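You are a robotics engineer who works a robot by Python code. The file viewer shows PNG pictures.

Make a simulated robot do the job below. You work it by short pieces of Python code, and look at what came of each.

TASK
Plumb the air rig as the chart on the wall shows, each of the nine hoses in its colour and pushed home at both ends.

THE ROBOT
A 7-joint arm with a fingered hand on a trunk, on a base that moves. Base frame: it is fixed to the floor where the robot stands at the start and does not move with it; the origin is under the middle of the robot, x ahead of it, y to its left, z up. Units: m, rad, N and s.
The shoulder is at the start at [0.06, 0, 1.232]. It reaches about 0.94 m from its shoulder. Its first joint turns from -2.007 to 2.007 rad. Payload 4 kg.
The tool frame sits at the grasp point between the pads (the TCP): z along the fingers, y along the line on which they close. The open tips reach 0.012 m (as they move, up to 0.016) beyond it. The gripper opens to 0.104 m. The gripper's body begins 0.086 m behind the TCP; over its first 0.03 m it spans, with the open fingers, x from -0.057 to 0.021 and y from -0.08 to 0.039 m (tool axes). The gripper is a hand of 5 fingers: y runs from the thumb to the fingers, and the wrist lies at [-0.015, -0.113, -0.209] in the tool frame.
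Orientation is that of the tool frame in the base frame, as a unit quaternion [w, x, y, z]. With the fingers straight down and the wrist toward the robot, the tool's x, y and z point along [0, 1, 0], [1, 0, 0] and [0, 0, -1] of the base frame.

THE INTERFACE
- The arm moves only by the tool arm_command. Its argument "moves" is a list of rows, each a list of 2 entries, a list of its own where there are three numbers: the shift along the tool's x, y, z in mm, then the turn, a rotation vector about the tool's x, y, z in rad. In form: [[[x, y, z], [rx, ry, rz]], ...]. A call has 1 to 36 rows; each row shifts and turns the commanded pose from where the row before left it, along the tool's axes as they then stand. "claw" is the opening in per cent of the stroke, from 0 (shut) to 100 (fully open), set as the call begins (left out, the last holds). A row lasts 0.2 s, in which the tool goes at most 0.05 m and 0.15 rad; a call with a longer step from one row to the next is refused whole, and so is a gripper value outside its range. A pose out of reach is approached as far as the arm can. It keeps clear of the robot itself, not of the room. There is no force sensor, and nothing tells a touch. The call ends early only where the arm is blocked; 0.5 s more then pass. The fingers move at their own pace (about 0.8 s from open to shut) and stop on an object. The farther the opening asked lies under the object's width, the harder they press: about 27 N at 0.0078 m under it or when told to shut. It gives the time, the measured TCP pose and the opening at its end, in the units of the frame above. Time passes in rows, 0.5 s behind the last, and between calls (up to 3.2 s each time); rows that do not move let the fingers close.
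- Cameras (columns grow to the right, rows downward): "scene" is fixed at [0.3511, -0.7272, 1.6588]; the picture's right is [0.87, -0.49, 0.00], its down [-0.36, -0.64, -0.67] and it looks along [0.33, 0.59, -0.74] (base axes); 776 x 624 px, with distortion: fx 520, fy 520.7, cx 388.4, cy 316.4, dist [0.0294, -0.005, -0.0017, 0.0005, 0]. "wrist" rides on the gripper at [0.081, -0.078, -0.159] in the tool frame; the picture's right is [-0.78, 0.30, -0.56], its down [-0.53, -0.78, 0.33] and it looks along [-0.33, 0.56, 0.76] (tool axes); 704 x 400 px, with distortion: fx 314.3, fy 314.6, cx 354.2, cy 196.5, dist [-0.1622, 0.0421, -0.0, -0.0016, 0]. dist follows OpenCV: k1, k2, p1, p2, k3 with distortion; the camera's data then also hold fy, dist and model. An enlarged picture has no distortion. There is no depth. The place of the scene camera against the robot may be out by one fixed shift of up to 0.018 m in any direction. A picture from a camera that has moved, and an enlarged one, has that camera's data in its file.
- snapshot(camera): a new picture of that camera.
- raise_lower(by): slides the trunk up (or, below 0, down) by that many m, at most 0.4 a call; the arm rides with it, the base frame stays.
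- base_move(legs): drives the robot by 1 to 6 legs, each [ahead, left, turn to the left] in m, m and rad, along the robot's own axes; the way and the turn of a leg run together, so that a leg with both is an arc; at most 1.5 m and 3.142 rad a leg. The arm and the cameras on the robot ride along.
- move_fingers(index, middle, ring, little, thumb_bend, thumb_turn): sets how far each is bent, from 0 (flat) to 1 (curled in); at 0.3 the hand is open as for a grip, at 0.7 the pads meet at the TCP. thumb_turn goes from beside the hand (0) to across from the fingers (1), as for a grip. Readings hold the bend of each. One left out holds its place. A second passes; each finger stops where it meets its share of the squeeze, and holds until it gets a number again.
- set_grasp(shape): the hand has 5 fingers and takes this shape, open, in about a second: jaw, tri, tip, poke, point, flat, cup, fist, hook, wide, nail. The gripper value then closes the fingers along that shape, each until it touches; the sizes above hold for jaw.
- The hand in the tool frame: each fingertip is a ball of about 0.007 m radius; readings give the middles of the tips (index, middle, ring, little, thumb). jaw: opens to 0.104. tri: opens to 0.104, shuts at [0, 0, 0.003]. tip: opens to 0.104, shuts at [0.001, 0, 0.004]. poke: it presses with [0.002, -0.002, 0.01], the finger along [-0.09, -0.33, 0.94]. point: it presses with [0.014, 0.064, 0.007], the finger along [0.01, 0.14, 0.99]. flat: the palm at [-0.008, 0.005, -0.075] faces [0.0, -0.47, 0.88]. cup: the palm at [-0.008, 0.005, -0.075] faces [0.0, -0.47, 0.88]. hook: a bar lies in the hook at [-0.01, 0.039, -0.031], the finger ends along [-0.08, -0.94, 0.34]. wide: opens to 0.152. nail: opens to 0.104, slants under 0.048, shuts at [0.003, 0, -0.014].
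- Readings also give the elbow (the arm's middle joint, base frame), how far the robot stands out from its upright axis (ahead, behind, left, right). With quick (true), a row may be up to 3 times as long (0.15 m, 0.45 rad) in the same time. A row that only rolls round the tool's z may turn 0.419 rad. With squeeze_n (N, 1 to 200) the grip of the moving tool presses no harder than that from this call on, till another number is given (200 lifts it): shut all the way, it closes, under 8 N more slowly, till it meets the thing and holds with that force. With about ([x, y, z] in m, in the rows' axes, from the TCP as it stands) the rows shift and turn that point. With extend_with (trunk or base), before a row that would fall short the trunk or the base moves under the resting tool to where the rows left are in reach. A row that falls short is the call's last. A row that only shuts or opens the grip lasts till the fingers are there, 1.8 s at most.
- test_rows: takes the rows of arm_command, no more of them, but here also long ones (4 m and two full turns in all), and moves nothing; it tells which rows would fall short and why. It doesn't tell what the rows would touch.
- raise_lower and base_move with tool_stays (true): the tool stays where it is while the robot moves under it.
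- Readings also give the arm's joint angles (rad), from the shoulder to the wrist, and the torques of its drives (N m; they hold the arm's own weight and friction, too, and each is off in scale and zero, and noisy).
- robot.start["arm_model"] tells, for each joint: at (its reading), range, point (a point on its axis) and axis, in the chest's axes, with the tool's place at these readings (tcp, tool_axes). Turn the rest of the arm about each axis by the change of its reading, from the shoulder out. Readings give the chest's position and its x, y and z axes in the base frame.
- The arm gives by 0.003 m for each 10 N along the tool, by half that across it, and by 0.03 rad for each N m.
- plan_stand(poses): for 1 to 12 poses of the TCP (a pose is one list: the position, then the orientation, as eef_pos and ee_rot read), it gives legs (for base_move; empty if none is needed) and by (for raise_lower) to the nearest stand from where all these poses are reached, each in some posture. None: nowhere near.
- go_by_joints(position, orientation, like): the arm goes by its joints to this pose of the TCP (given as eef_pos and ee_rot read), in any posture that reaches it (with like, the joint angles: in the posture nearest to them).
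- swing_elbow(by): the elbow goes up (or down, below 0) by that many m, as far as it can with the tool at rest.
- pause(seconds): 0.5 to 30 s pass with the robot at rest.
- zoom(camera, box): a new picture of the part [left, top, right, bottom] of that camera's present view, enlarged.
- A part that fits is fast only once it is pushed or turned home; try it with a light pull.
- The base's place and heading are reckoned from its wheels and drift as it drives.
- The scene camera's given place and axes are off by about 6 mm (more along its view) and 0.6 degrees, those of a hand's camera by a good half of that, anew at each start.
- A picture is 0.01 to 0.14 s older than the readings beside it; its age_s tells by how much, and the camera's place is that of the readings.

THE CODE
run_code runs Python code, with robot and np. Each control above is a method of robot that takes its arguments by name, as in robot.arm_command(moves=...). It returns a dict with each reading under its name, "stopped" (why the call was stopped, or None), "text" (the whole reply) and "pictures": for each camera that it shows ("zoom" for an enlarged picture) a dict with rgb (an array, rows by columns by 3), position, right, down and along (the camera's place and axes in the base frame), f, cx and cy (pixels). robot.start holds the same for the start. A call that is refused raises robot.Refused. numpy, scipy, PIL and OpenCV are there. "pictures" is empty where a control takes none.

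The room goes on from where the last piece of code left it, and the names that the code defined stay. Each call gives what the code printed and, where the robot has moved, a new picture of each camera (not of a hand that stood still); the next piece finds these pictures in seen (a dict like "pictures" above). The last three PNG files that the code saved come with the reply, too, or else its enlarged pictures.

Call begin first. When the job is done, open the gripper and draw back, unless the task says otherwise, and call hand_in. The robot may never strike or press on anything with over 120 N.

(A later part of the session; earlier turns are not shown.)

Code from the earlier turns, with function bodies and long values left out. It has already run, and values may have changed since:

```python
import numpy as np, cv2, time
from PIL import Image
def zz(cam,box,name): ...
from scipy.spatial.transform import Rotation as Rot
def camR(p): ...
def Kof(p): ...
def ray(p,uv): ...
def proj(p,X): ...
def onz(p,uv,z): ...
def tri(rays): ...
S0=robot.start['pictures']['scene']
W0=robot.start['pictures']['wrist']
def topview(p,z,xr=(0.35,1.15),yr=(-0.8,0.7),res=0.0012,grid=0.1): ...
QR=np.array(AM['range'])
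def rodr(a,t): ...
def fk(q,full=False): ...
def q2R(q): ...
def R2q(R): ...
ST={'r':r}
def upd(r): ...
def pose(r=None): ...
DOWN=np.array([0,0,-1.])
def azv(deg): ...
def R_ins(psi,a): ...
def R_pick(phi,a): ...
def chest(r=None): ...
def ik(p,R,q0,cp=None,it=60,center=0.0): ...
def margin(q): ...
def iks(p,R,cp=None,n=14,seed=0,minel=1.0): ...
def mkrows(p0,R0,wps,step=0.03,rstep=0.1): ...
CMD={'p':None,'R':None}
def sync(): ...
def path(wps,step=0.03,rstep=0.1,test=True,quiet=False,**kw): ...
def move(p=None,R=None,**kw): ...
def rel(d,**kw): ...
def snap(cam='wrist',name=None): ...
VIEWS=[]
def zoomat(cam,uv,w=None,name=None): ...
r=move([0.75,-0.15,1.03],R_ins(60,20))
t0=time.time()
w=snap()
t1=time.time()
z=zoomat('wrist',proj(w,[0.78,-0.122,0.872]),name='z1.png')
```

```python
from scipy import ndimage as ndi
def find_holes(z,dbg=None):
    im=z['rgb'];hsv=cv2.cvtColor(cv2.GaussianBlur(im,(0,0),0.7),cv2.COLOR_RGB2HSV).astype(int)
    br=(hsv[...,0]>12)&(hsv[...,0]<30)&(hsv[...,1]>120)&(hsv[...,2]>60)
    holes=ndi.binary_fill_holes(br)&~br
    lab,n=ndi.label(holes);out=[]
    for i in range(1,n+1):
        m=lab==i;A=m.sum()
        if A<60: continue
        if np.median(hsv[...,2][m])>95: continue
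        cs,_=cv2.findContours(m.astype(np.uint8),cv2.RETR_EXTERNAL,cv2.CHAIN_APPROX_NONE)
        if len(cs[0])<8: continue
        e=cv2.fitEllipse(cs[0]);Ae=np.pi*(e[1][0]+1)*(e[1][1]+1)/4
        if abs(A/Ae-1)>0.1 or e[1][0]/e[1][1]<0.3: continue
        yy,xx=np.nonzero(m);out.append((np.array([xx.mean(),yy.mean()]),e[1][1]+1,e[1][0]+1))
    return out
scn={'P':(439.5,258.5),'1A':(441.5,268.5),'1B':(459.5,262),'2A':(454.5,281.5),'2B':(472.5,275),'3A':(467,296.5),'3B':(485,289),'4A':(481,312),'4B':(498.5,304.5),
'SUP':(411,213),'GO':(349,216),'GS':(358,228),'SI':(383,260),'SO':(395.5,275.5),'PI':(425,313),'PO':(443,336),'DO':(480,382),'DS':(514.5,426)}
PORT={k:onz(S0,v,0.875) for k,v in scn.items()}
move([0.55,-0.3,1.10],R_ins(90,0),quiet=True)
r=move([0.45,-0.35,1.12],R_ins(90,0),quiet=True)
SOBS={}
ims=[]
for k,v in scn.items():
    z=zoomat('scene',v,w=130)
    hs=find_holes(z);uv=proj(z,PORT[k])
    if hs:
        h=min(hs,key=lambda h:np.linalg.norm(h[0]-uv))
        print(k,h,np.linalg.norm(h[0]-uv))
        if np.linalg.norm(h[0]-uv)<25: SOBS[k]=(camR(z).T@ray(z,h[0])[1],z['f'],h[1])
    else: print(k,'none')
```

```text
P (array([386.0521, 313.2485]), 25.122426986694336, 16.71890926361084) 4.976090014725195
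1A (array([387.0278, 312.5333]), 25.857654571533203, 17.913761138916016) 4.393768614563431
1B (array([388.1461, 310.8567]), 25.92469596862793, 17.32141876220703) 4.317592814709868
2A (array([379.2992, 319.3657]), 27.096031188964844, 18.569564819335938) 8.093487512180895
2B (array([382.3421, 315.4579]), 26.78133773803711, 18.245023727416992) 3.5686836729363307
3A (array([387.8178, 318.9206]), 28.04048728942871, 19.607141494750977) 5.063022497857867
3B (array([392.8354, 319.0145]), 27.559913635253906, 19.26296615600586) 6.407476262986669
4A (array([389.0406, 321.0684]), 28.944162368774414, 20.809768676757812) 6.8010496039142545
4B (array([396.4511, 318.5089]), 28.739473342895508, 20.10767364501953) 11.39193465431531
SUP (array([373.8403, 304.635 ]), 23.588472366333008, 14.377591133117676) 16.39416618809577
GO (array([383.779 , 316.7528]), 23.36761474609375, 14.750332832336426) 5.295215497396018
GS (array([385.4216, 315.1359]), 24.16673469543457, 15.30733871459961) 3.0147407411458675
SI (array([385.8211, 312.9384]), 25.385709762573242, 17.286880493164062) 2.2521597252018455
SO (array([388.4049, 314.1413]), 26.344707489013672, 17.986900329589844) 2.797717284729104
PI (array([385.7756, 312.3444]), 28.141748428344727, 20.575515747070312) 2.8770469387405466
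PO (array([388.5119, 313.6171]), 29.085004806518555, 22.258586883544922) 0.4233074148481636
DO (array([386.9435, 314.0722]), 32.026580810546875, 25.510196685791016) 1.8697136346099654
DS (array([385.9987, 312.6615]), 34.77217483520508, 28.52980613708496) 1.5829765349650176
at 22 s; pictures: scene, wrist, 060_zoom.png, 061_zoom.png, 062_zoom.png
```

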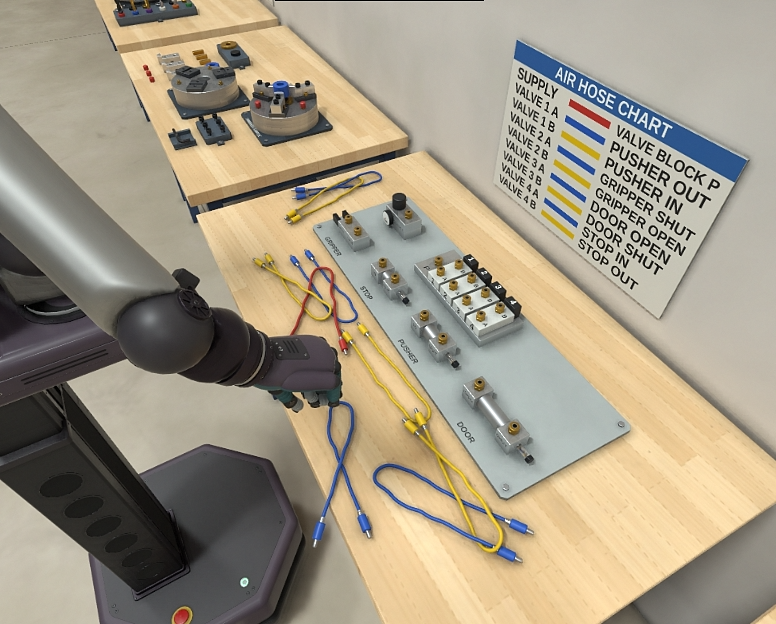

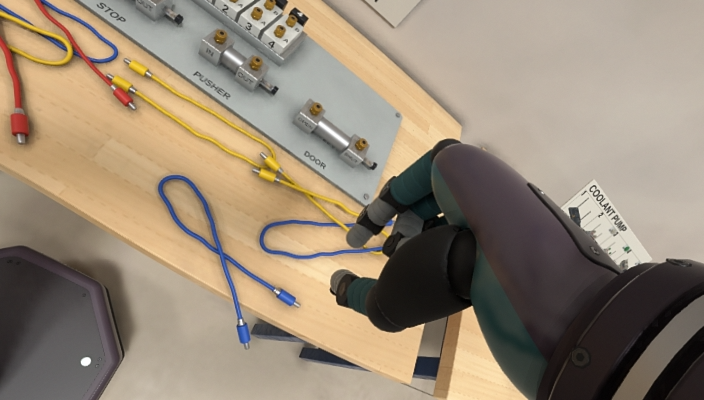

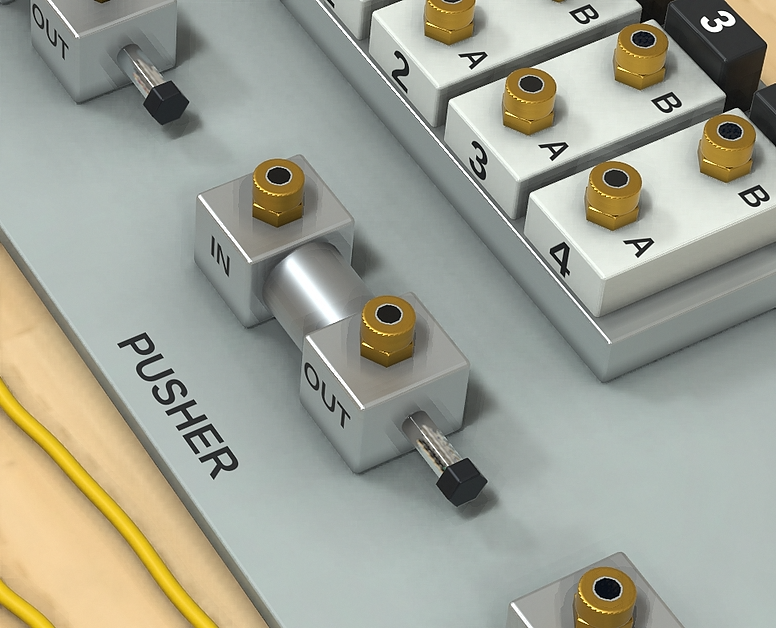

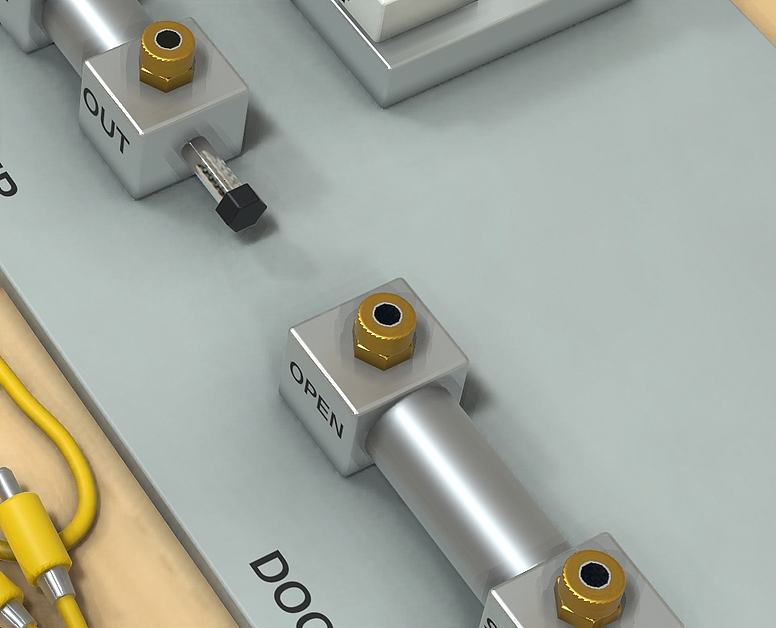

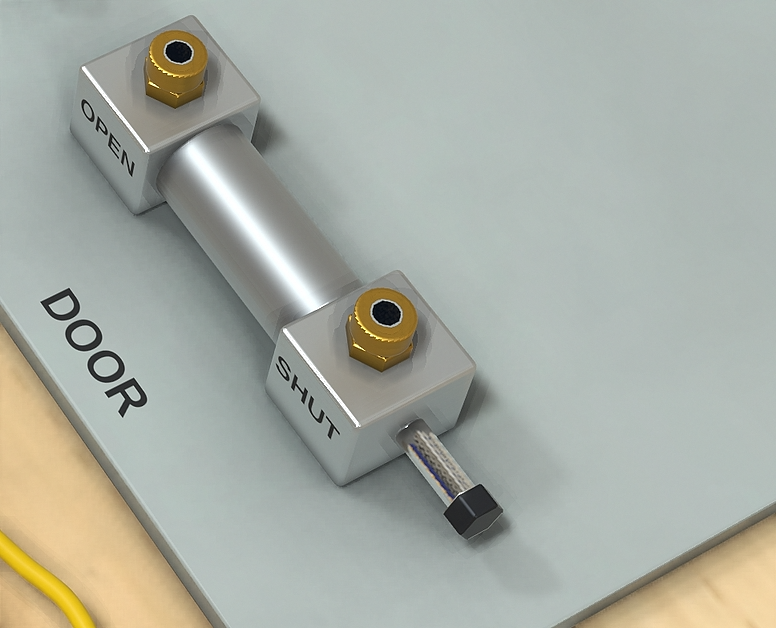

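```python
def tiny(): Image.fromarray(np.zeros((8,8,3),np.uint8)).save('none.png')
def collect(p,R):
    r=move(p,R,quiet=True)
    robot.pause(seconds=0.5)
    r=upd(robot.arm_command(moves=[[[0,0,0],[0,0,0]]]))
    w=snap();dets=[];todo=[]
    for k,X in PORT.items():
        Xc=(X-w['position'])@camR(w)
        if Xc[2]<0.05 or np.abs(Xc[0]/Xc[2])>1.2 or abs(Xc[1]/Xc[2])>0.7: continue
        uv=proj(w,X)
        if 15<uv[0]<690 and 15<uv[1]<385 and not (uv[0]>400 and uv[1]>170): todo.append(uv)
    nz=0
    while todo and nz<6:
        u0=todo[0];grp=[u for u in todo if abs(u[0]-u0[0])<120 and abs(u[1]-u0[1])<60]
        c=(np.min(grp,0)+np.max(grp,0))/2
        z=zoomat('wrist',c,w=220);nz+=1
        todo=[u for u in todo[1:] if not(abs(u[0]-c[0])<85 and abs(u[1]-c[1])<40)]
        for h in find_holes(z):
            v=camR(z).T@ray(z,h[0])[1]
            if not any(np.linalg.norm(v-d[0])<0.01 for d in dets): dets.append((v,z['f'],h[1]))
    VIEWS.append(dict(pos=np.array(w['position']),R=camR(w),dets=dets,cmd=(CMD['p'].copy(),CMD['R'].copy()),meas=pose(),q=r['joint angles'],rgb=w['rgb']))
    print(len(VIEWS),len(dets),nz,np.round((pose()[0]-CMD['p'])*1000,1),np.round(Rot.from_matrix(pose()[1]@CMD['R'].T).as_rotvec(),3),r['joint angles'])
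for p,psi,a in [([0.72,-0.40,1.02],80,10),([0.76,-0.38,0.99],40,35),([0.80,-0.25,0.99],30,40),([0.85,-0.2,0.98],60,35),([0.85,-0.15,0.98],100,35),([0.82,-0.1,0.98],10,35),([0.8,0.0,1.0],-20,30),([0.78,0.08,1.0],30,35),([0.85,0.1,1.0],80,35),([0.8,0.15,1.0],110,20),([0.72,0.05,1.03],90,-10),([0.72,-0.1,1.03],50,-20)]:
    try: collect(p,R_ins(psi,a))
    except RuntimeError as e: print(e)
tiny()
```

```text
1 11 4 [-1.   0.9  2.9] [ 0.001 -0.005 -0.001] [1.018, 0.986, 0.288, 1.229, 0.534, 0.6, -1.059]
2 5 3 [-0.1  0.4  1.5] [0.004 0.002 0.008] [1.178, 1.108, 0.586, 1.414, 0.929, 0.105, -0.883]
3 8 3 [-0.1  2.3  0.9] [ 0.004 -0.001  0.005] [1.276, 1.379, 1.121, 1.695, 0.656, -0.599, -0.749]
4 9 2 [0.9 0.6 2.5] [-0.002 -0.002 -0.001] [0.848, 1.121, 0.541, 1.389, 1.065, 0.161, -1.03]
5 13 6 [-1.6  0.7  0.5] [ 0.002  0.001 -0.003] [0.663, 1.26, 0.332, 0.953, 0.696, 0.906, -0.972]
6 10 4 [-0.6 -0.1  0.6] [-0.003 -0.001 -0.003] [0.833, 1.471, 1.216, 1.716, 0.738, -1.363, -0.41]
7 15 5 [-1.6  1.1 -1. ] [-0.003  0.003 -0.001] [0.391, 1.457, 1.258, 1.417, 1.154, -1.854, -0.054]
8 12 5 [-0.8  1.7 -0.2] [ 0.001 -0.004  0.003] [0.567, 1.299, 1.143, 1.894, 0.813, -1.304, -0.295]
9 3 2 [ 1.7  0.1 -0.4] [-0.001 -0.003  0.001] [0.574, 1.143, 0.829, 1.552, 1.079, -0.124, -1.134]
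10 3 2 [-0.9  0.7  0.3] [ 0.002 -0.007  0.001] [0.175, 0.909, 0.335, 1.539, 0.916, 0.305, -1.096]
11 8 4 [-0.8  0.1 -1.2] [-0.003 -0.001  0.003] [-0.618, 0.646, -0.541, 1.951, 0.948, 0.016, -0.731]
12 12 5 [-3.   2.2 -1.6] [ 0.002 -0.002  0.002] [-0.869, 1.264, -1.302, 1.754, 0.925, 0.6, 0.023]
at 60 s; pictures: scene, wrist, none.png
```

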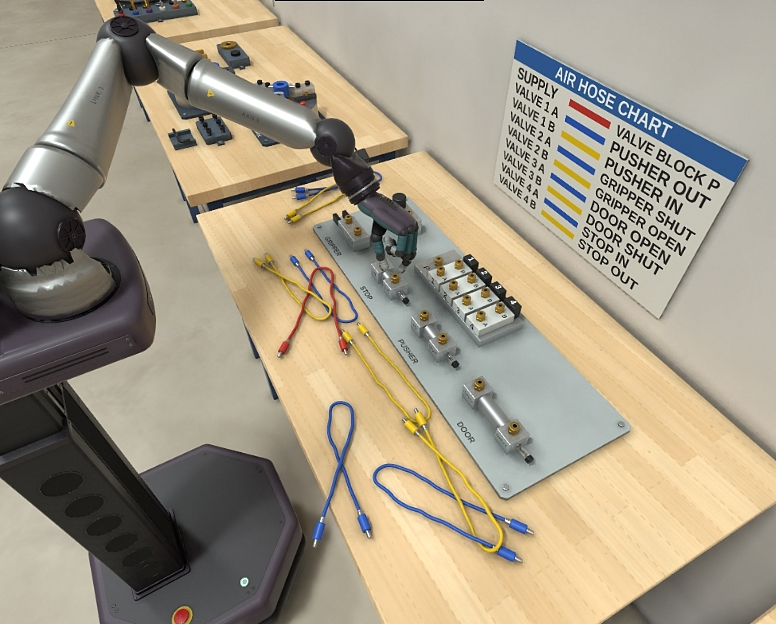

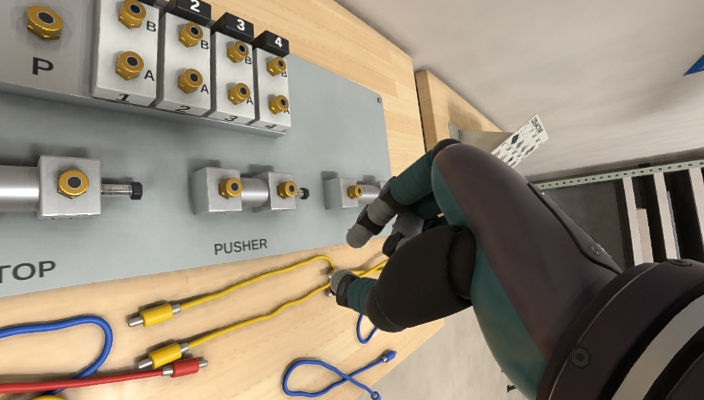

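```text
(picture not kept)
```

```python
from scipy.optimize import least_squares
KEYS=list(PORT)
# associate
def assoc(P,thr):
    obs=[]
    for i,V in enumerate(VIEWS):
        for v,f,dia in V['dets']:
            d=V['R']@v;best=None
            for j,k in enumerate(KEYS):
                e=P[k]-V['pos'];dist=np.linalg.norm(e-d*(e@d))
                if best is None or dist<best[0]:best=(dist,j)
            if best[0]<thr: obs.append((i,best[1],v,dia/f))
    return obs
P1={k:v.copy() for k,v in PORT.items()}
P1['P']=onz(S0,scn['P'],0.855)
obs=assoc(P1,0.025)
for j,k in enumerate(KEYS):
    rs=[(VIEWS[i]['pos'],VIEWS[i]['R']@v) for i,jj,v,_ in obs if jj==j]
    if len(rs)>1:
        X,e=tri(rs);print(k,len(rs),X,PORT[k],np.round(np.array(e)*1000,1));P1[k]=X
    else: print(k,len(rs))
```

```text
P 8 [0.9135 0.0232 0.8532] [ 0.8915 -0.0064  0.875 ] [13.1 24.  11.5 24.  10.4  5.8  5.3 10.6]
1A 5 [ 0.8792 -0.0203  0.8961] [ 0.877  -0.0366  0.875 ] [0.9 2.  1.2 1.8 1.1]
1B 9 [ 0.9303 -0.0242  0.8895] [ 0.9241 -0.0385  0.875 ] [1.8 2.7 0.7 3.  1.6 2.1 1.4 3.7 1.8]
2A 8 [ 0.8806 -0.0747  0.8884] [ 0.8786 -0.0854  0.875 ] [0.8 2.4 0.7 2.9 1.  1.3 2.2 1.3]
2B 8 [ 0.9292 -0.0762  0.8883] [ 0.9246 -0.0879  0.875 ] [0.8 2.5 0.7 3.1 1.  1.2 2.2 1.4]
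3A 9 [ 0.8788 -0.1271  0.8888] [ 0.8757 -0.1362  0.875 ] [0.8 0.9 2.3 0.3 3.2 0.9 1.3 1.9 1.2]
3B 8 [ 0.9268 -0.1282  0.8889] [ 0.9222 -0.1367  0.875 ] [1.3 0.5 1.8 0.4 0.9 1.  1.9 1.5]
4A 8 [ 0.8767 -0.1791  0.8893] [ 0.8748 -0.187   0.875 ] [1.1 0.5 1.6 0.5 0.8 1.1 1.7 1.3]
4B 8 [ 0.9251 -0.1806  0.889 ] [ 0.9191 -0.1876  0.875 ] [1.2 0.6 1.7 0.6 0.8 1.1 1.7 1.5]
SUP 3 [0.9269 0.1883 0.8946] [0.9231 0.1711 0.875 ] [2.  0.4 1.8]
GO 2 [ 0.7757 -0.1881  1.1561] [0.7834 0.236  0.875 ] [0. 0.]
GS 0
SI 2 [0.7893 0.073  0.882 ] [0.7774 0.0523 0.875 ] [0.1 0.1]
SO 4 [0.7861 0.0155 0.8819] [ 0.7766 -0.0058  0.875 ] [2.3 3.  3.1 1.9]
PI 4 [ 0.7818 -0.1146  0.8794] [ 0.7732 -0.1328  0.875 ] [0.6 1.8 2.1 0.5]
PO 5 [ 0.7789 -0.187   0.8804] [ 0.7712 -0.2025  0.875 ] [0.5 2.3 2.8 1.5 0.8]
DO 5 [ 0.7747 -0.3138  0.8828] [ 0.7692 -0.3277  0.875 ] [1.  0.7 1.7 1.1 0.7]
DS 4 [ 0.7715 -0.419   0.8821] [ 0.766  -0.4306  0.875 ] [0.5 0.8 1.7 1.6]
at 60 s; pictures: none, as the robot has not moved
```

```python
P1['P']=np.array([0.905,0.03,0.86]);P1['1A']=np.array([0.882,-0.023,0.8885])
P1['GO']=PORT['GO']+[0.014,0.02,0.005];P1['GS']=PORT['GS']+[0.014,0.02,0.005]
SR0=camR(S0);SP0=np.array(S0['position'])
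def rv2R(v): return Rot.from_rotvec(v).as_matrix()
def bundle(obs,P1,sp=0.001,sr=0.003):
    nV=len(VIEWS);nP=len(KEYS)
    x0=np.r_[np.array([P1[k] for k in KEYS]).ravel(),np.zeros(12),np.zeros(6*nV),0.0092]
    def res(x,split=False):
        P=x[:3*nP].reshape(-1,3);he=x[3*nP:3*nP+6];sc=x[3*nP+6:3*nP+12];dv=x[3*nP+12:-1].reshape(-1,6)
        Rh=rv2R(he[3:]);cams=[]
        for i,V in enumerate(VIEWS):
            cams.append((V['pos']+dv[i,:3]+V['R']@he[:3],rv2R(dv[i,3:])@V['R']@Rh))
        a=[];d=[]
        for i,j,v,dia in obs:
            Xc=(P[j]-cams[i][0])@cams[i][1];a+=list((Xc[:2]/Xc[2]-v[:2]/v[2])/0.0006)
        b=[];Rs=SR0@rv2R(sc[3:])
        for j,k in enumerate(KEYS):
            v=SOBS[k][0];Xc=(P[j]-SP0-sc[:3])@Rs;b+=list((Xc[:2]/Xc[2]-v[:2]/v[2])/0.0002)
        pr=np.r_[he[:3]/0.004,he[3:]/0.006,sc[:3]/0.02,sc[3:]/0.012,(dv[:,:3]/sp).ravel(),(dv[:,3:]/sr).ravel(),(x[-1]-0.0092)/0.01]
        if split: return np.array(a),np.array(b),dv
        return np.r_[a,b,pr]
    s=least_squares(res,x0,loss='soft_l1',x_scale=0.001)
    a,b,dv=res(s.x,True)
    cov=np.linalg.pinv(s.jac.T@s.jac);sd=np.sqrt(np.diag(cov))
    print('rms',a.std(),b.std(),'max',np.abs(a).max(),np.abs(b).max())
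    print('he',s.x[3*nP:3*nP+6],sd[3*nP:3*nP+6]);print('sc',s.x[3*nP+6:3*nP+12],sd[3*nP+6:3*nP+12])
    return s.x,dv
obs=assoc(P1,0.012)
x,dv=bundle(obs,P1)
P1={k:x[3*j:3*j+3].copy() for j,k in enumerate(KEYS)}
obs=assoc(P1,0.008)
x,dv=bundle(obs,P1)
P1={k:x[3*j:3*j+3].copy() for j,k in enumerate(KEYS)}
for j,k in enumerate(KEYS):print(k,P1[k],sum(o[1]==j for o in obs))
print(np.round(dv*1000,1))
```

```text
rms 0.09242472621914478 0.09042618398300879 max 0.24581617833770628 0.20044489956419498
he [-0.0007 -0.0005  0.0028  0.0025 -0.0046  0.0045] [0.0007 0.0007 0.0012 0.0016 0.0017 0.002 ]
sc [ 0.0045  0.0037  0.0073  0.0113 -0.0023  0.0072] [0.0023 0.0021 0.0028 0.0021 0.0021 0.002 ]
rms 0.09213074713307513 0.09025984749017439 max 0.2459576073141068 0.20032219992763278
he [-0.0007 -0.0005  0.0028  0.0025 -0.0046  0.0045] [0.0007 0.0007 0.0012 0.0016 0.0017 0.002 ]
sc [ 0.0045  0.0037  0.0073  0.0113 -0.0023  0.0072] [0.0023 0.0021 0.0028 0.0021 0.0021 0.002 ]
P [0.9133 0.0286 0.8685] 6
1A [ 0.8837 -0.0226  0.8905] 7
1B [ 0.9317 -0.0241  0.8905] 9
2A [ 0.882  -0.0746  0.8905] 8
2B [ 0.93   -0.0761  0.8905] 8
3A [ 0.8803 -0.1265  0.8905] 9
3B [ 0.9283 -0.1281  0.8905] 8
4A [ 0.8787 -0.1785  0.8905] 8
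4B [ 0.9267 -0.1801  0.8904] 8
SUP [0.9285 0.1902 0.8946] 5
GO [0.7957 0.2624 0.8827] 4
GS [0.794  0.2084 0.8827] 4
SI [0.7898 0.0755 0.8826] 3
SO [0.7878 0.0155 0.8824] 4
PI [ 0.7837 -0.1134  0.8824] 4
PO [ 0.7814 -0.1854  0.8824] 5
DO [ 0.7774 -0.3123  0.8823] 5
DS [ 0.7741 -0.4163  0.8822] 4
[[ 0.5  0.2  0.5  0.6 -0.4  1.3]
 [-0.7 -0.1  0.4  1.   0.3  0.8]
 [ 0.5  0.  -0.   0.3 -1.2 -0.3]
 [-0.  -0.3 -0.6 -0.8  0.5 -1.1]
 [-0.4  0.1 -0.4  0.3  0.7  1.6]
 [-0.4  0.3  0.  -1.   1.2 -0.9]
 [ 0.5 -0.2 -0.4  0.6 -1.6  1. ]
 [-0.6  0.7  0.7  0.1 -0.2 -0.2]
 [-0.1 -0.   0.  -0.2  0.   0.5]
 [ 0.1  0.2  0.2  0.7 -0.4 -1.1]
 [ 0.3  0.  -0.3  0.5 -0.4 -1. ]
 [ 0.2 -1.3 -0.2 -1.7  0.1  0.5]]
at 60 s; pictures: none, as the robot has not moved
```

```python
PORT={k:v.copy() for k,v in P1.items()}
nP=len(KEYS);HE=x[3*nP:3*nP+6].copy();SC=x[3*nP+6:3*nP+12].copy()
def fix(p):
    if p.get('fixed'): return p
    q=dict(p);R=camR(p);pos=np.array(p['position'],float)
    if np.linalg.norm(pos-SP0)<1e-3: q['position']=SP0+SC[:3];R=SR0@rv2R(SC[3:]);q['cam']='scene'
    else: q['position']=pos+R@HE[:3];R=R@rv2R(HE[3:]);q['cam']='wrist'
    q['right'],q['down'],q['along']=R.T;q['fixed']=True
    return q
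_zoomat=zoomat
def snap(cam='wrist',name=None):
    p=robot.snapshot(camera=cam)['pictures'][cam]
    if name: Image.fromarray(p['rgb']).save(name)
    return fix(p)
def zoomat(cam,uv,w=None,name=None): return fix(_zoomat(cam,uv,w,name))
SF=fix(S0)
# nominal wrist camera in the tool frame from the views
cp=np.mean([V['meas'][1].T@(V['pos']-V['meas'][0]) for V in VIEWS],0)
cR=Rot.from_matrix([V['meas'][1].T@V['R'] for V in VIEWS]).mean().as_matrix()
print(cp,np.std([V['meas'][1].T@(V['pos']-V['meas'][0]) for V in VIEWS],0));print(cR)
CAMP=cp+cR@HE[:3];CAMR=cR@rv2R(HE[3:])
def wcam(p=None,R=None):
    if p is None:p,R=pose()
    Rc=R@CAMR;return dict(position=p+R@CAMP,right=Rc[:,0],down=Rc[:,1],along=Rc[:,2],f=314.3,fy=314.6,cx=354.2,cy=196.5,dist=W0['dist'])
def zpt(cam,X,size,name=None):
    c=SF if cam=='scene' else wcam()
    dep=((np.array(X)-c['position'])@camR(c))[2]
    return zoomat(cam,proj(c,X),w=min(max(size/dep*c['f'],40),700),name=name)
Xp=onz(SF,(364,524),0.822);print(Xp)
zs=zpt('scene',Xp,0.12,'z1.png')
path([([0.6,-0.25,1.05],R_ins(90,0)),(Xp+[0.02,-0.01,0.07],R_pick(-92,50))],claw=40)
zw=zpt('wrist',Xp,0.09,'z2.png')
```

```text
[ 0.0812 -0.0779 -0.1589] [0.0007 0.0007 0.0009]
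[[-0.7761 -0.5348 -0.3341]
 [ 0.2964 -0.777   0.5553]
 [-0.5566  0.3319  0.7616]]
[ 0.48   -0.4143  0.822 ]
at [ 0.4988 -0.4241  0.8891] err mm [-1.2  0.2 -2.9] rad [0.004 0.002 0.003] open 0.0401
at 65 s; pictures: scene, wrist, z1.png, z2.png
```

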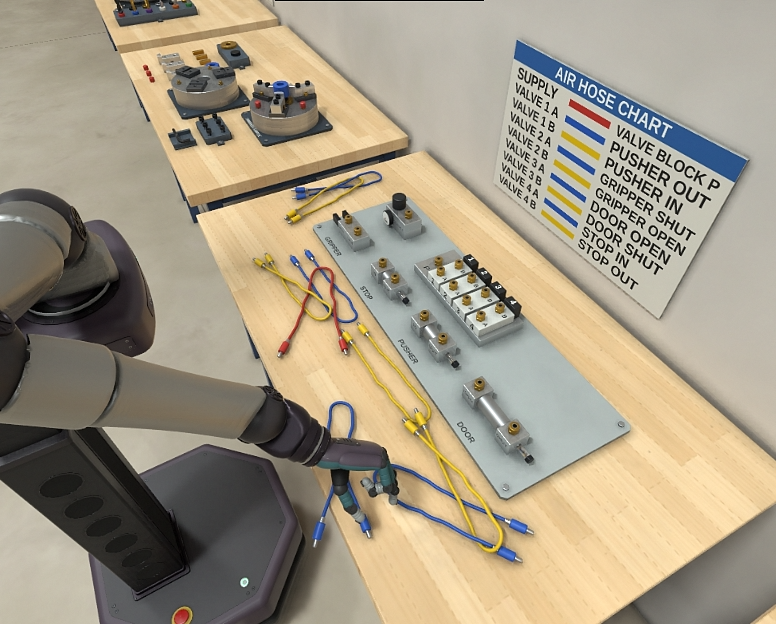

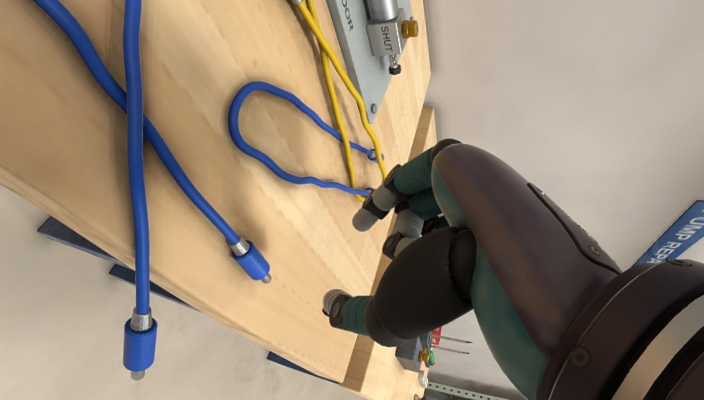

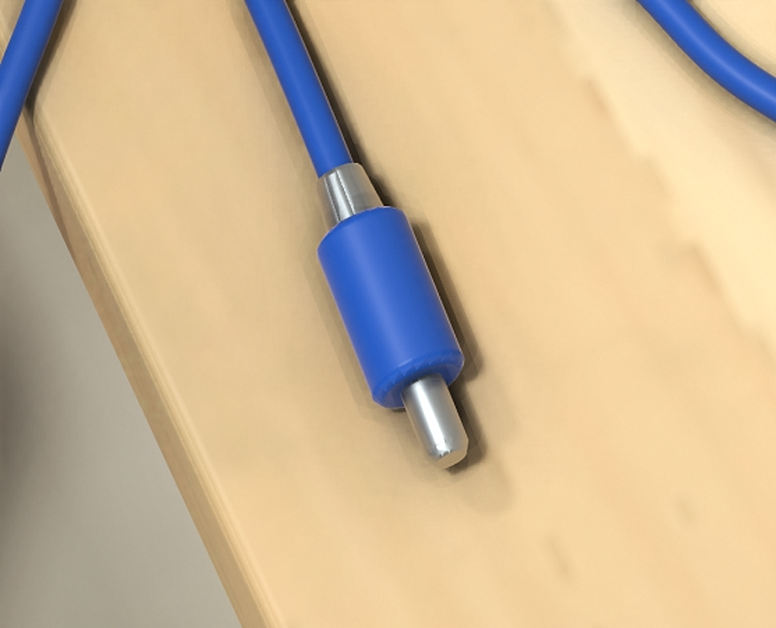

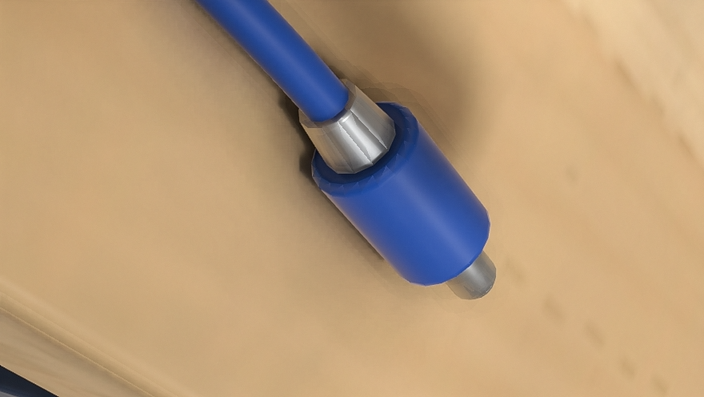

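```python
from scipy.spatial import ConvexHull
def colmask(rgb,col):
    im=cv2.GaussianBlur(rgb,(0,0),0.8).astype(np.float32)+1;R,G,B=im[...,0],im[...,1],im[...,2]
    if col=='b': m=np.minimum((B-R)/B-0.30,(B-G)/B-0.17)*4
    elif col=='r': m=np.minimum((R-G)/R-0.48,(R-B)/R-0.4)*4
    else: m=np.minimum((G-B)/G-0.56,G/R-0.68)*4
    m=np.minimum(m,(im.max(2)-22)/30)
    return np.clip(m,-1,1)
def pin(z,X):
    Xc=(np.asarray(X)-z['position'])@z['_R'];return np.stack([z['f']*Xc[...,0]/Xc[...,2]+z['cx'],z.get('fy',z['f'])*Xc[...,1]/Xc[...,2]+z['cy']],-1)
def prep(z,col=None):
    z['_R']=camR(z)
    if col: z['_m']=colmask(z['rgb'],col)
    return z
def basis(d):
    u=np.cross(d,[0.3,0.5,0.81]);u/=np.linalg.norm(u);return u,np.cross(d,u)
TH=np.linspace(0,2*np.pi,64,endpoint=False)
def rings(c,d,prof):
    u,v=basis(d);circ=np.outer(np.cos(TH),u)+np.outer(np.sin(TH),v)
    return np.concatenate([c+s*d+r*circ for s,r in prof])
DIM=dict(L=0.026,R=0.0075,Ls=0.014,rs=0.0035,Lf=0.009)
def sleeve(D): 
    L,R=D['L']/2,D['R'];return [(-L,R-0.0014),(-L+0.0004,R-0.0004),(-L+0.0014,R),(L-0.0014,R),(L-0.0004,R-0.0004),(L,R-0.0014)]
def stemp(D):
    L=D['L']/2;return [(L,D['rs']),(L+D['Ls']-0.002,D['rs']),(L+D['Ls'],D['rs']-0.0013)]
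def ferr(D):
    L=D['L']/2;return [(-L,0.005),(-L-D['Lf'],0.0038)]
def hullpts(z,P):
    uv=pin(z,P);return uv[ConvexHull(uv).vertices]
def outline(z,P,n=90):
    H=hullpts(z,P);E=np.roll(H,-1,0)-H;l=np.linalg.norm(E,axis=1);cs=np.r_[0,np.cumsum(l)]
    t=(np.arange(n)+0.5)/n*cs[-1];i=np.searchsorted(cs,t)-1
    p=H[i]+E[i]*((t-cs[i])/l[i])[:,None];nn=np.stack([E[i,1],-E[i,0]],1)/l[i][:,None]
    return p,nn
def sdist(z,P,pts):
    H=hullpts(z,P);E=np.roll(H,-1,0)-H;l=np.linalg.norm(E,axis=1);N=np.stack([E[:,1],-E[:,0]],1)/l[:,None]
    return (pts@N.T-(H*N).sum(1)).max(1)
def edges(z,c,d,D,wmm):
    p,nn=outline(z,rings(c,d,sleeve(D)));ppm=z['f']/((c-z['position'])@z['_R'][:,2])/1000
    w=max(3,wmm*ppm);ts=np.arange(-w,w+0.5,0.5);S=p[:,None]+ts[None,:,None]*nn[:,None]
    v=ndi.map_coordinates(z['_m'],[S[...,1],S[...,0]],order=1,mode='constant',cval=np.nan)
    out=[]
    for i in range(len(p)):
        k=np.nonzero((v[i,:-1]>0)&(v[i,1:]<=0))[0]
        if len(k)==0: continue
        k=k[np.argmin(np.abs(ts[k]))];t=ts[k]+0.5*v[i,k]/(v[i,k]-v[i,k+1]);out.append(p[i]+t*nn[i])
    return np.array(out).reshape(-1,2),ppm
def fitplug(zs,c,d,D=None,prior=None,dims=False,sched=(5,4,3,2,1.2,0.8,0.6),verbose=True):
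    D=dict(D or DIM);c=np.array(c,float);d=np.array(d,float);d/=np.linalg.norm(d)
    for w in sched:
        Es=[edges(z,c,d,D,w) for z in zs];u,v=basis(d)
        def un(x):
            dd=d+x[3]*u*0.05+x[4]*v*0.05;DD=dict(D)
            if dims: DD['L']+=x[5]*1e-3;DD['R']+=x[6]*1e-3
            return c+x[:3]*1e-3,dd/np.linalg.norm(dd),DD
        def res(x):
            cc,dd,DD=un(x);P=rings(cc,dd,sleeve(DD));rr=[]
            for z,(e,ppm) in zip(zs,Es):
                if len(e):
                    s=sdist(z,P,e)/ppm;k=w/4
                    rr.append(np.sign(s)*k*np.sqrt(np.log1p((s/k)**2))/0.25)
            rr.append(x*0.05)
            if prior: rr.append(np.array(prior(cc,dd)))
            return np.concatenate(rr)
        s=least_squares(res,np.zeros(7 if dims else 5),diff_step=None,max_nfev=12,x_scale=1.0,method='lm');c,d,D=un(s.x)
    P=rings(c,d,sleeve(D));q=[]
    for z in zs:
        e,ppm=edges(z,c,d,D,0.6);z['_e']=e
        q.append(int((np.abs(sdist(z,P,e)/ppm)<0.25).sum()) if len(e) else 0)
    if verbose: print('fit c',c,'d',d,'inl/90',q,{k:round(v,5) for k,v in D.items()} if dims else '')
    return c,d,q
def overlay(zs,c,d,name,D=None,extra=(),size=420):
    D=D or DIM;ims=[]
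    for z in zs:
        im=z['rgb'].copy()
        for prof,colr in((sleeve(D),(0,255,0)),(stemp(D),(255,0,255)),(ferr(D),(0,255,255))):
            p,_=outline(z,rings(c,d,prof),40)
            for q in p: cv2.circle(im,(int(round(q[0]*8)),int(round(q[1]*8))),9,colr,-1,cv2.LINE_AA,3)
        for X in extra:
            q=pin(z,X);cv2.drawMarker(im,(int(round(q[0])),int(round(q[1]))),(255,255,255),cv2.MARKER_CROSS,9,1)
        m=pin(z,c+0.004*d);ppm=z['f']/((c-z['position'])@z['_R'][:,2])/1000;s=size/(64*ppm)
        M=np.array([[s,0,size/2-s*m[0]],[0,s,size/2-s*m[1]]]);ims.append(cv2.warpAffine(im,M,(size,size),flags=cv2.INTER_AREA))
    Image.fromarray(np.hstack(ims)).save(name)
prep(zs,'b');prep(zw,'b')
c,d,q=fitplug([zs,zw],Xp,azv(-92),dims=True)
overlay([zs,zw],c,d,'z1.png',size=500)
```

```text
fit c [ 0.4799 -0.4142  0.829 ] d [-0.1148 -0.9925  0.0414] inl/90 [76, 42] {'L': np.float64(0.02312), 'R': np.float64(0.00706), 'Ls': 0.014, 'rs': 0.0035, 'Lf': 0.009}
at 65 s; pictures: z1.png
```

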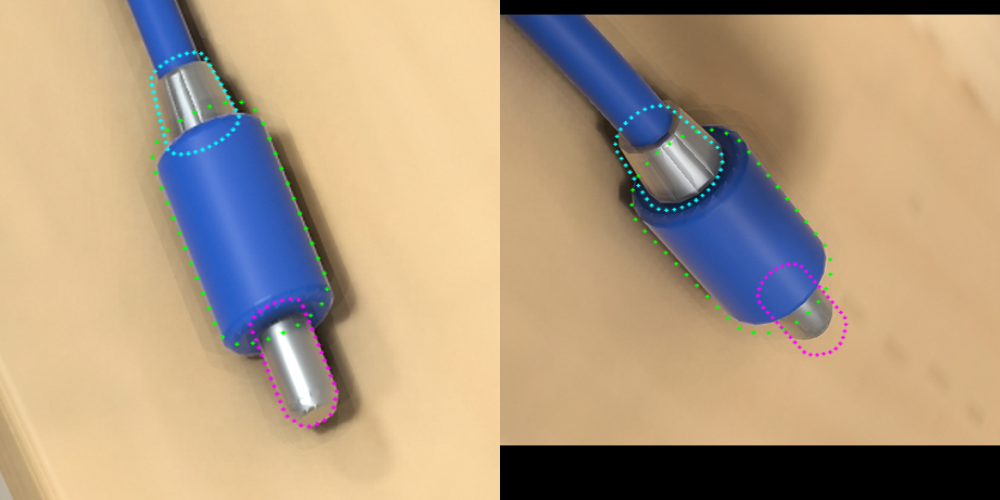

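```python
def fitplug(zs,c,d,D=None,prior=None,dims=False,sched=(5,4,3,2,1.2,0.8,0.6),verbose=True,floatw=0.0015):
    D=dict(D or DIM);c=np.array(c,float);d=np.array(d,float);d/=np.linalg.norm(d)
    fl=[i for i,z in enumerate(zs) if z['cam']=='wrist'] if (floatw and len(zs)>1) else []
    offs=np.zeros((len(zs),3))
    for z in zs: z.setdefault('pos0',np.array(z['position']));z['position']=z['pos0'].copy()
    for w in sched:
        Es=[edges(z,c,d,D,w) for z in zs];u,v=basis(d)
        def un(x):
            dd=d+x[3]*u*0.05+x[4]*v*0.05;DD=dict(D);o=offs.copy()
            if dims: DD['L']+=x[5]*1e-3;DD['R']+=x[6]*1e-3
            for j,i in enumerate(fl): o[i]+=x[7+3*j:10+3*j]*1e-3
            return c+x[:3]*1e-3,dd/np.linalg.norm(dd),DD,o
        def res(x):
            cc,dd,DD,o=un(x);P=rings(cc,dd,sleeve(DD));rr=[]
            for i,(z,(e,ppm)) in enumerate(zip(zs,Es)):
                if len(e):
                    s=sdist(z,P-(o[i]-offs[i]),e)/ppm;k=w/4
                    rr.append(np.sign(s)*k*np.sqrt(np.log1p((s/k)**2))/0.25)
            rr.append(x*0.05)
            if fl: rr.append(o[fl].ravel()/floatw)
            if prior: rr.append(np.array(prior(cc,dd)))
            return np.concatenate(rr)
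        def jac(x):
            r0=res(x);return np.stack([(res(x+0.02*e)-r0)/0.02 for e in np.eye(len(x))],1)
        s=least_squares(res,np.zeros(7+3*len(fl)),jac=jac,max_nfev=8);c,d,D,offs=un(s.x)
        for i,z in enumerate(zs): z['position']=z['pos0']+offs[i]
    P=rings(c,d,sleeve(D));q=[]
    for z in zs:
        e,ppm=edges(z,c,d,D,0.6);z['_e']=e
        q.append(int((np.abs(sdist(z,P,e)/ppm)<0.25).sum()) if len(e) else 0)
    if verbose: print('fit c',c,'d',d,'inl/90',q,'off',np.round(offs[fl]*1000,1).tolist(),{k:round(float(v),5) for k,v in D.items()} if dims else '')
    return c,d,q
DIM.update(L=0.0231,R=0.00705,rs=0.0033)
t0=time.time()
c,d,q=fitplug([zs,zw],c,d,dims=True);print(time.time()-t0)
overlay([zs,zw],c,d,'z1.png',size=600)
```

```text
fit c [ 0.4799 -0.4152  0.8278] d [-0.1172 -0.9927  0.0271] inl/90 [80, 58] off [[-1.3, 0.5, 0.9]] {'L': 0.02616, 'R': 0.00705, 'Ls': 0.014, 'rs': 0.0033, 'Lf': 0.009}
1.0497190952301025
at 65 s; pictures: z1.png
```

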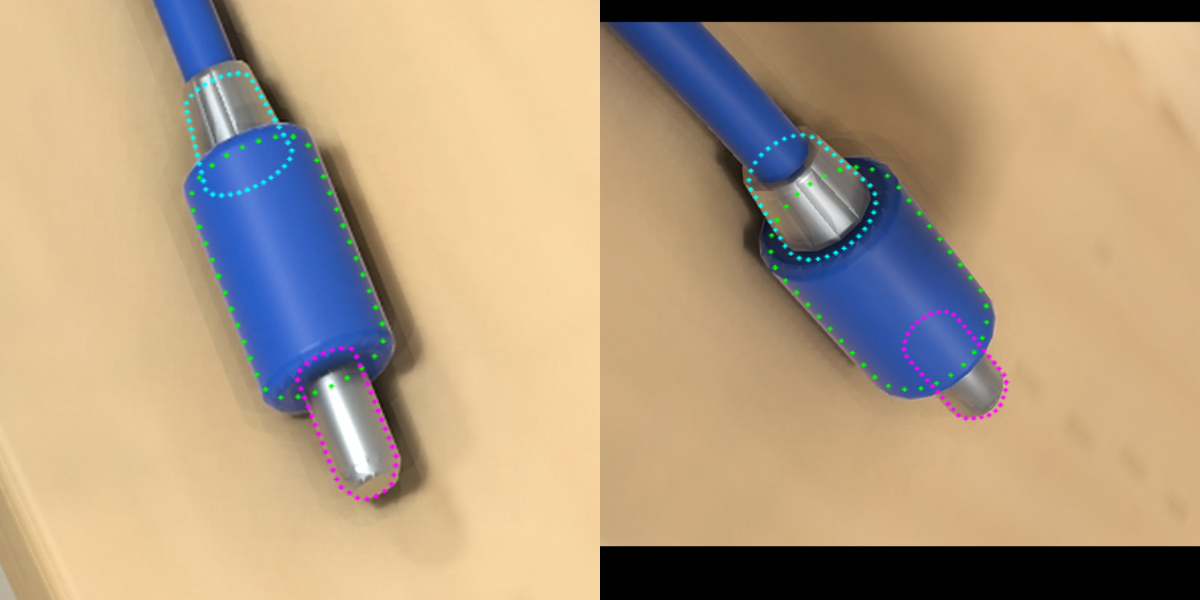

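```python
DIM.update(L=0.0262,R=0.0071,rs=0.0033,Ls=0.0122,Lf=0.009)
ZT=0.8205
PINCH=np.array([0,0,0.0033])
def az(d): return float(np.degrees(np.arctan2(d[1],d[0])))
def R_grasp(d,a):
    d=np.array(d)/np.linalg.norm(d);dn=DOWN-d*(DOWN@d);dn/=np.linalg.norm(dn);a=np.radians(a)
    x=-np.sin(a)*d+np.cos(a)*dn;z=np.cos(a)*d+np.sin(a)*dn
    return np.array([x,np.cross(z,x),z]).T
Rg=R_pick(az(c*0+d),45)
move(c-Rg@PINCH+[0,0,0.02],Rg,claw=30)
zw=prep(zpt('wrist',c,0.10),'b');zs=prep(zpt('scene',c,0.12),'b')
c2,d2,q=fitplug([zs,zw],c,d)
pm,Rm=pose()
tips=[pm+Rm@np.array(t) for t in (ST['r']['fingertips'][0],ST['r']['fingertips'][4])]
print(ST['r']['fingertips'],ST['r']['joint angles'],ST['r']['elbow'])
overlay([zs,zw],c2,d2,'z1.png',extra=tips)
```

```text
at [ 0.4787 -0.4146  0.8467] err mm [-1.5 -1.7 -3.4] rad [ 0.005 -0.001  0.001] open 0.0293
fit c [ 0.4797 -0.4156  0.8287] d [-0.113  -0.9936  0.0041] inl/90 [78, 54] off [[-0.0, -1.1, 1.2]] 
[[0.0003, 0.0217, 0.0045], [-0.0092, -0.0041, -0.0475], [-0.0245, -0.0073, -0.0547], [-0.0367, -0.0082, -0.0617], [-0.0001, -0.0224, 0.0031]] [1.66, 1.419, 0.609, 1.979, -0.138, -0.927, -1.815] [0.1898, -0.3452, 1.2843]
at 66 s; pictures: scene, wrist, z1.png
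```

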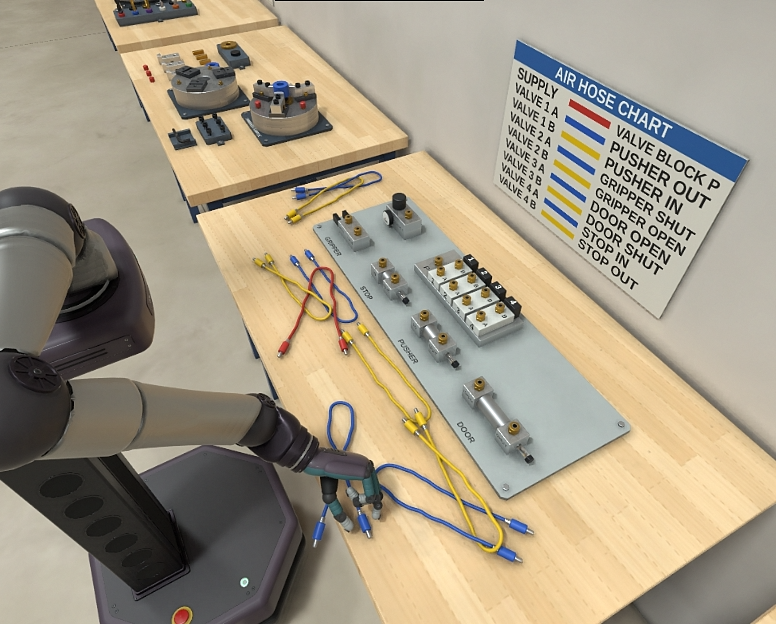

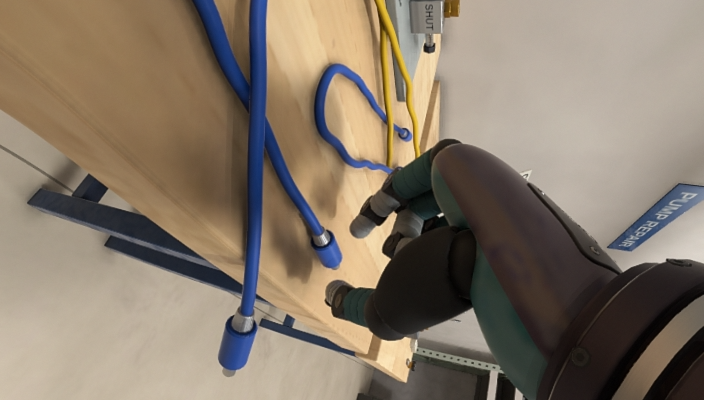

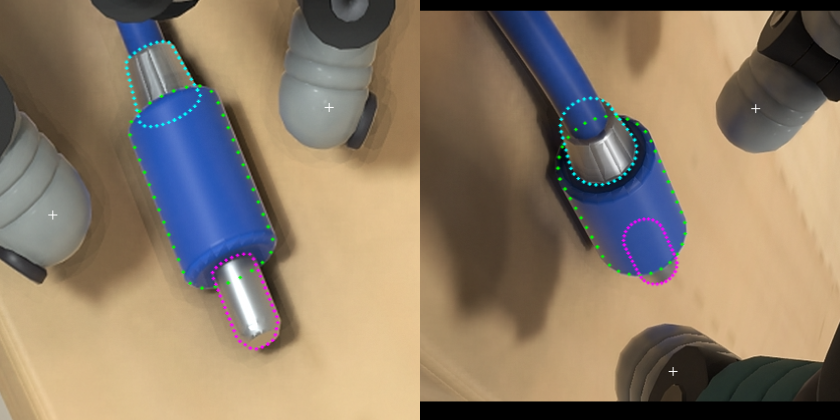

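```python
def blend(gp=0.5,gr=0.3):
    pm,Rm=pose();CMD['p']=CMD['p']+gp*(pm-CMD['p'])
    CMD['R']=rv2R(gr*Rot.from_matrix(Rm@CMD['R'].T).as_rotvec())@CMD['R']
def grip(claw,sq=None,n=1):
    kw={'squeeze_n':sq} if sq else {}
    r=upd(robot.arm_command(moves=[[[0,0,0],[0,0,0]]]*n,claw=claw,**kw));return r
def toolfromcam(z):
    R=z['_R']@CAMR.T;return z['position']-R@CAMP,R
pt,Rt=toolfromcam(zw);print(pt,pm)
CMD['p']=pt.copy();blend(0,0.5)
cg=c2.copy();cg[2]=0.8285
move(cg-Rg@PINCH,Rg,step=0.008)
r=grip(0,sq=20);print(r['opening'],r['fingertips'],r['eef_pos'])
zw=prep(zpt('wrist',cg,0.10),'b');zs=prep(zpt('scene',cg,0.12),'b')
c3,d3,q=fitplug([zs,zw],c2,d2)
pt,Rt=toolfromcam(zw);print('in hand',Rt.T@(c3-pt),Rt.T@d3)
overlay([zs,zw],c3,d3,'z1.png')
r=rel([0.01,0,0.05],step=0.01);print(r['opening'],r['fingertips'])
```

```text
[ 0.4779 -0.4145  0.8469] [ 0.4787 -0.4146  0.8467]
at [ 0.4805 -0.4111  0.8336] err mm [0.5 2.2 2.8] rad [ 0.002 -0.     0.003] open 0.0302
0.0077 [[0.0011, 0.0105, 0.0035], [-0.0085, -0.0028, -0.0532], [-0.0247, -0.0074, -0.0611], [-0.0358, -0.0087, -0.0675], [0.0002, -0.0128, 0.004]] [0.4804, -0.4107, 0.8334]
fit c [ 0.479  -0.4151  0.8286] d [-0.0895 -0.9957 -0.0257] inl/90 [45, 31] off [[-0.1, -0.3, -0.1]] 
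in hand [ 0.0006 -0.0005  0.0068] [-0.6904  0.0257  0.7229]
at [ 0.4911 -0.4101  0.8828] err mm [1.1 3.2 2. ] rad [ 0.001 -0.003  0.001] open 0.0076
0.0076 [[0.0011, 0.0105, 0.0035], [-0.0079, -0.002, -0.0583], [-0.0244, -0.0043, -0.0657], [-0.0367, -0.0063, -0.0704], [-0.0002, -0.0137, 0.0028]]
at 70 s; pictures: scene, wrist, z1.png
```

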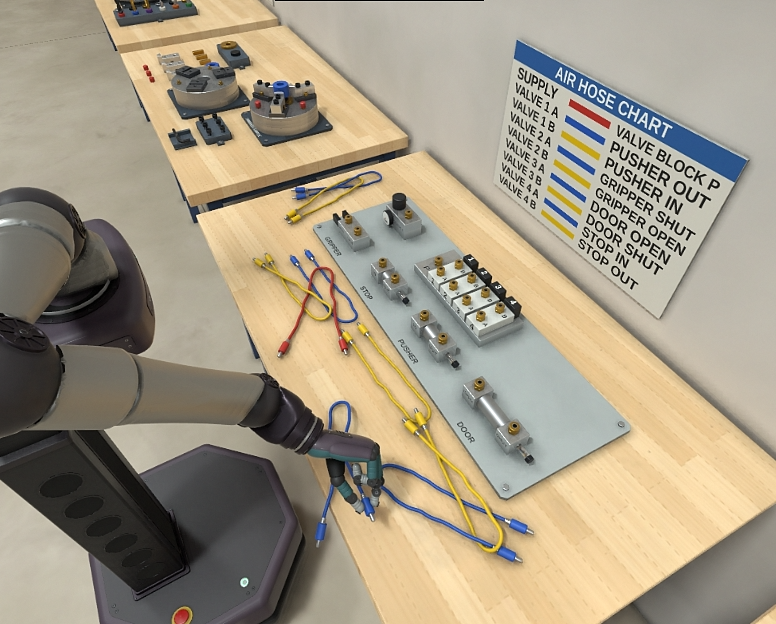

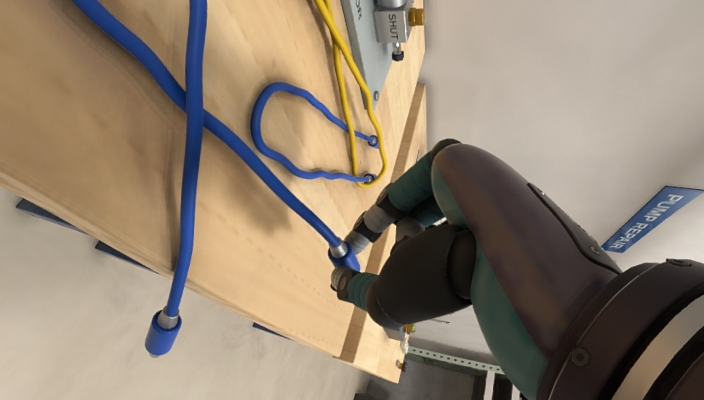

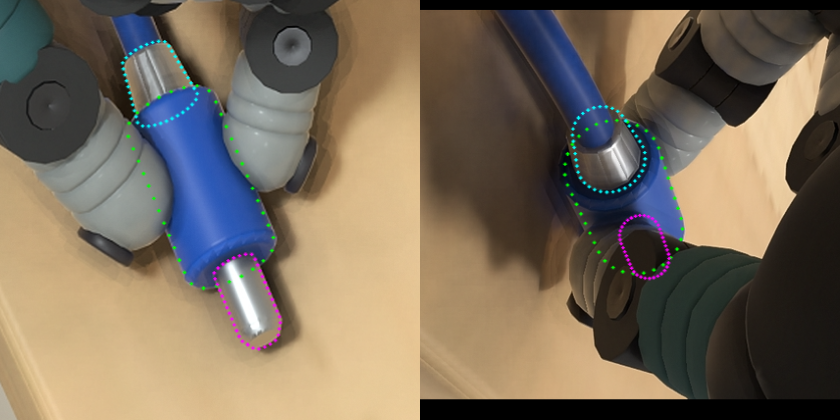

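```python
def inhand(col,ch,dh,name='z1.png',scene=True,**kw):
    pm,Rm=pose();c=pm+Rm@ch;d=Rm@dh
    zw=prep(zpt('wrist',c,0.10),col);Z=[zw]
    if scene: Z=[prep(zpt('scene',c,0.12),col),zw]
    c,d,q=fitplug(Z,c,d,**kw);pt,Rt=toolfromcam(zw);ch=Rt.T@(c-pt);dh=Rt.T@d
    print('in hand',np.round(ch*1000,1),dh,'a=%.1f'%np.degrees(np.arctan2(-dh[0],dh[2])))
    if name: overlay(Z,c,d,name)
    return ch,dh,c,d,Z
ch,dh=Rt.T@(c3-pt),Rt.T@d3
r=upd(robot.pause(seconds=1));print(r['eef_pos'],CMD['p'])
ch,dh,*_=inhand('b',ch,dh)
r=rel([0.10,0.06,0.08],step=0.02);print(r['opening'])
r=upd(robot.pause(seconds=1));print(r['eef_pos'],CMD['p'])
ch,dh,*_=inhand('b',ch,dh,'z2.png')
```

```text
[0.4911, -0.4101, 0.8827] [ 0.49   -0.4133  0.8808]
fit c [ 0.489  -0.4141  0.8779] d [-0.112  -0.9916  0.0646] inl/90 [48, 36] off [[1.4, -1.0, -0.0]] 
in hand [ 1.8 -2.1  5.7] [-0.7525  0.004   0.6586] a=48.8
at [ 0.5883 -0.3516  0.9648] err mm [-1.7  1.7  4. ] rad [ 0.002 -0.     0.003] open 0.0076
0.0076
[0.5884, -0.3515, 0.9648] [ 0.59   -0.3533  0.9608]
fit c [ 0.586  -0.3539  0.9595] d [-0.1095 -0.992   0.0627] inl/90 [0, 0] off [[0.0, 0.0, 0.0]] 
in hand [ 2.7 -2.7  5.9] [-0.7522  0.0045  0.6589] a=48.8
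at 76 s; pictures: scene, wrist, z1.png, z2.png
```

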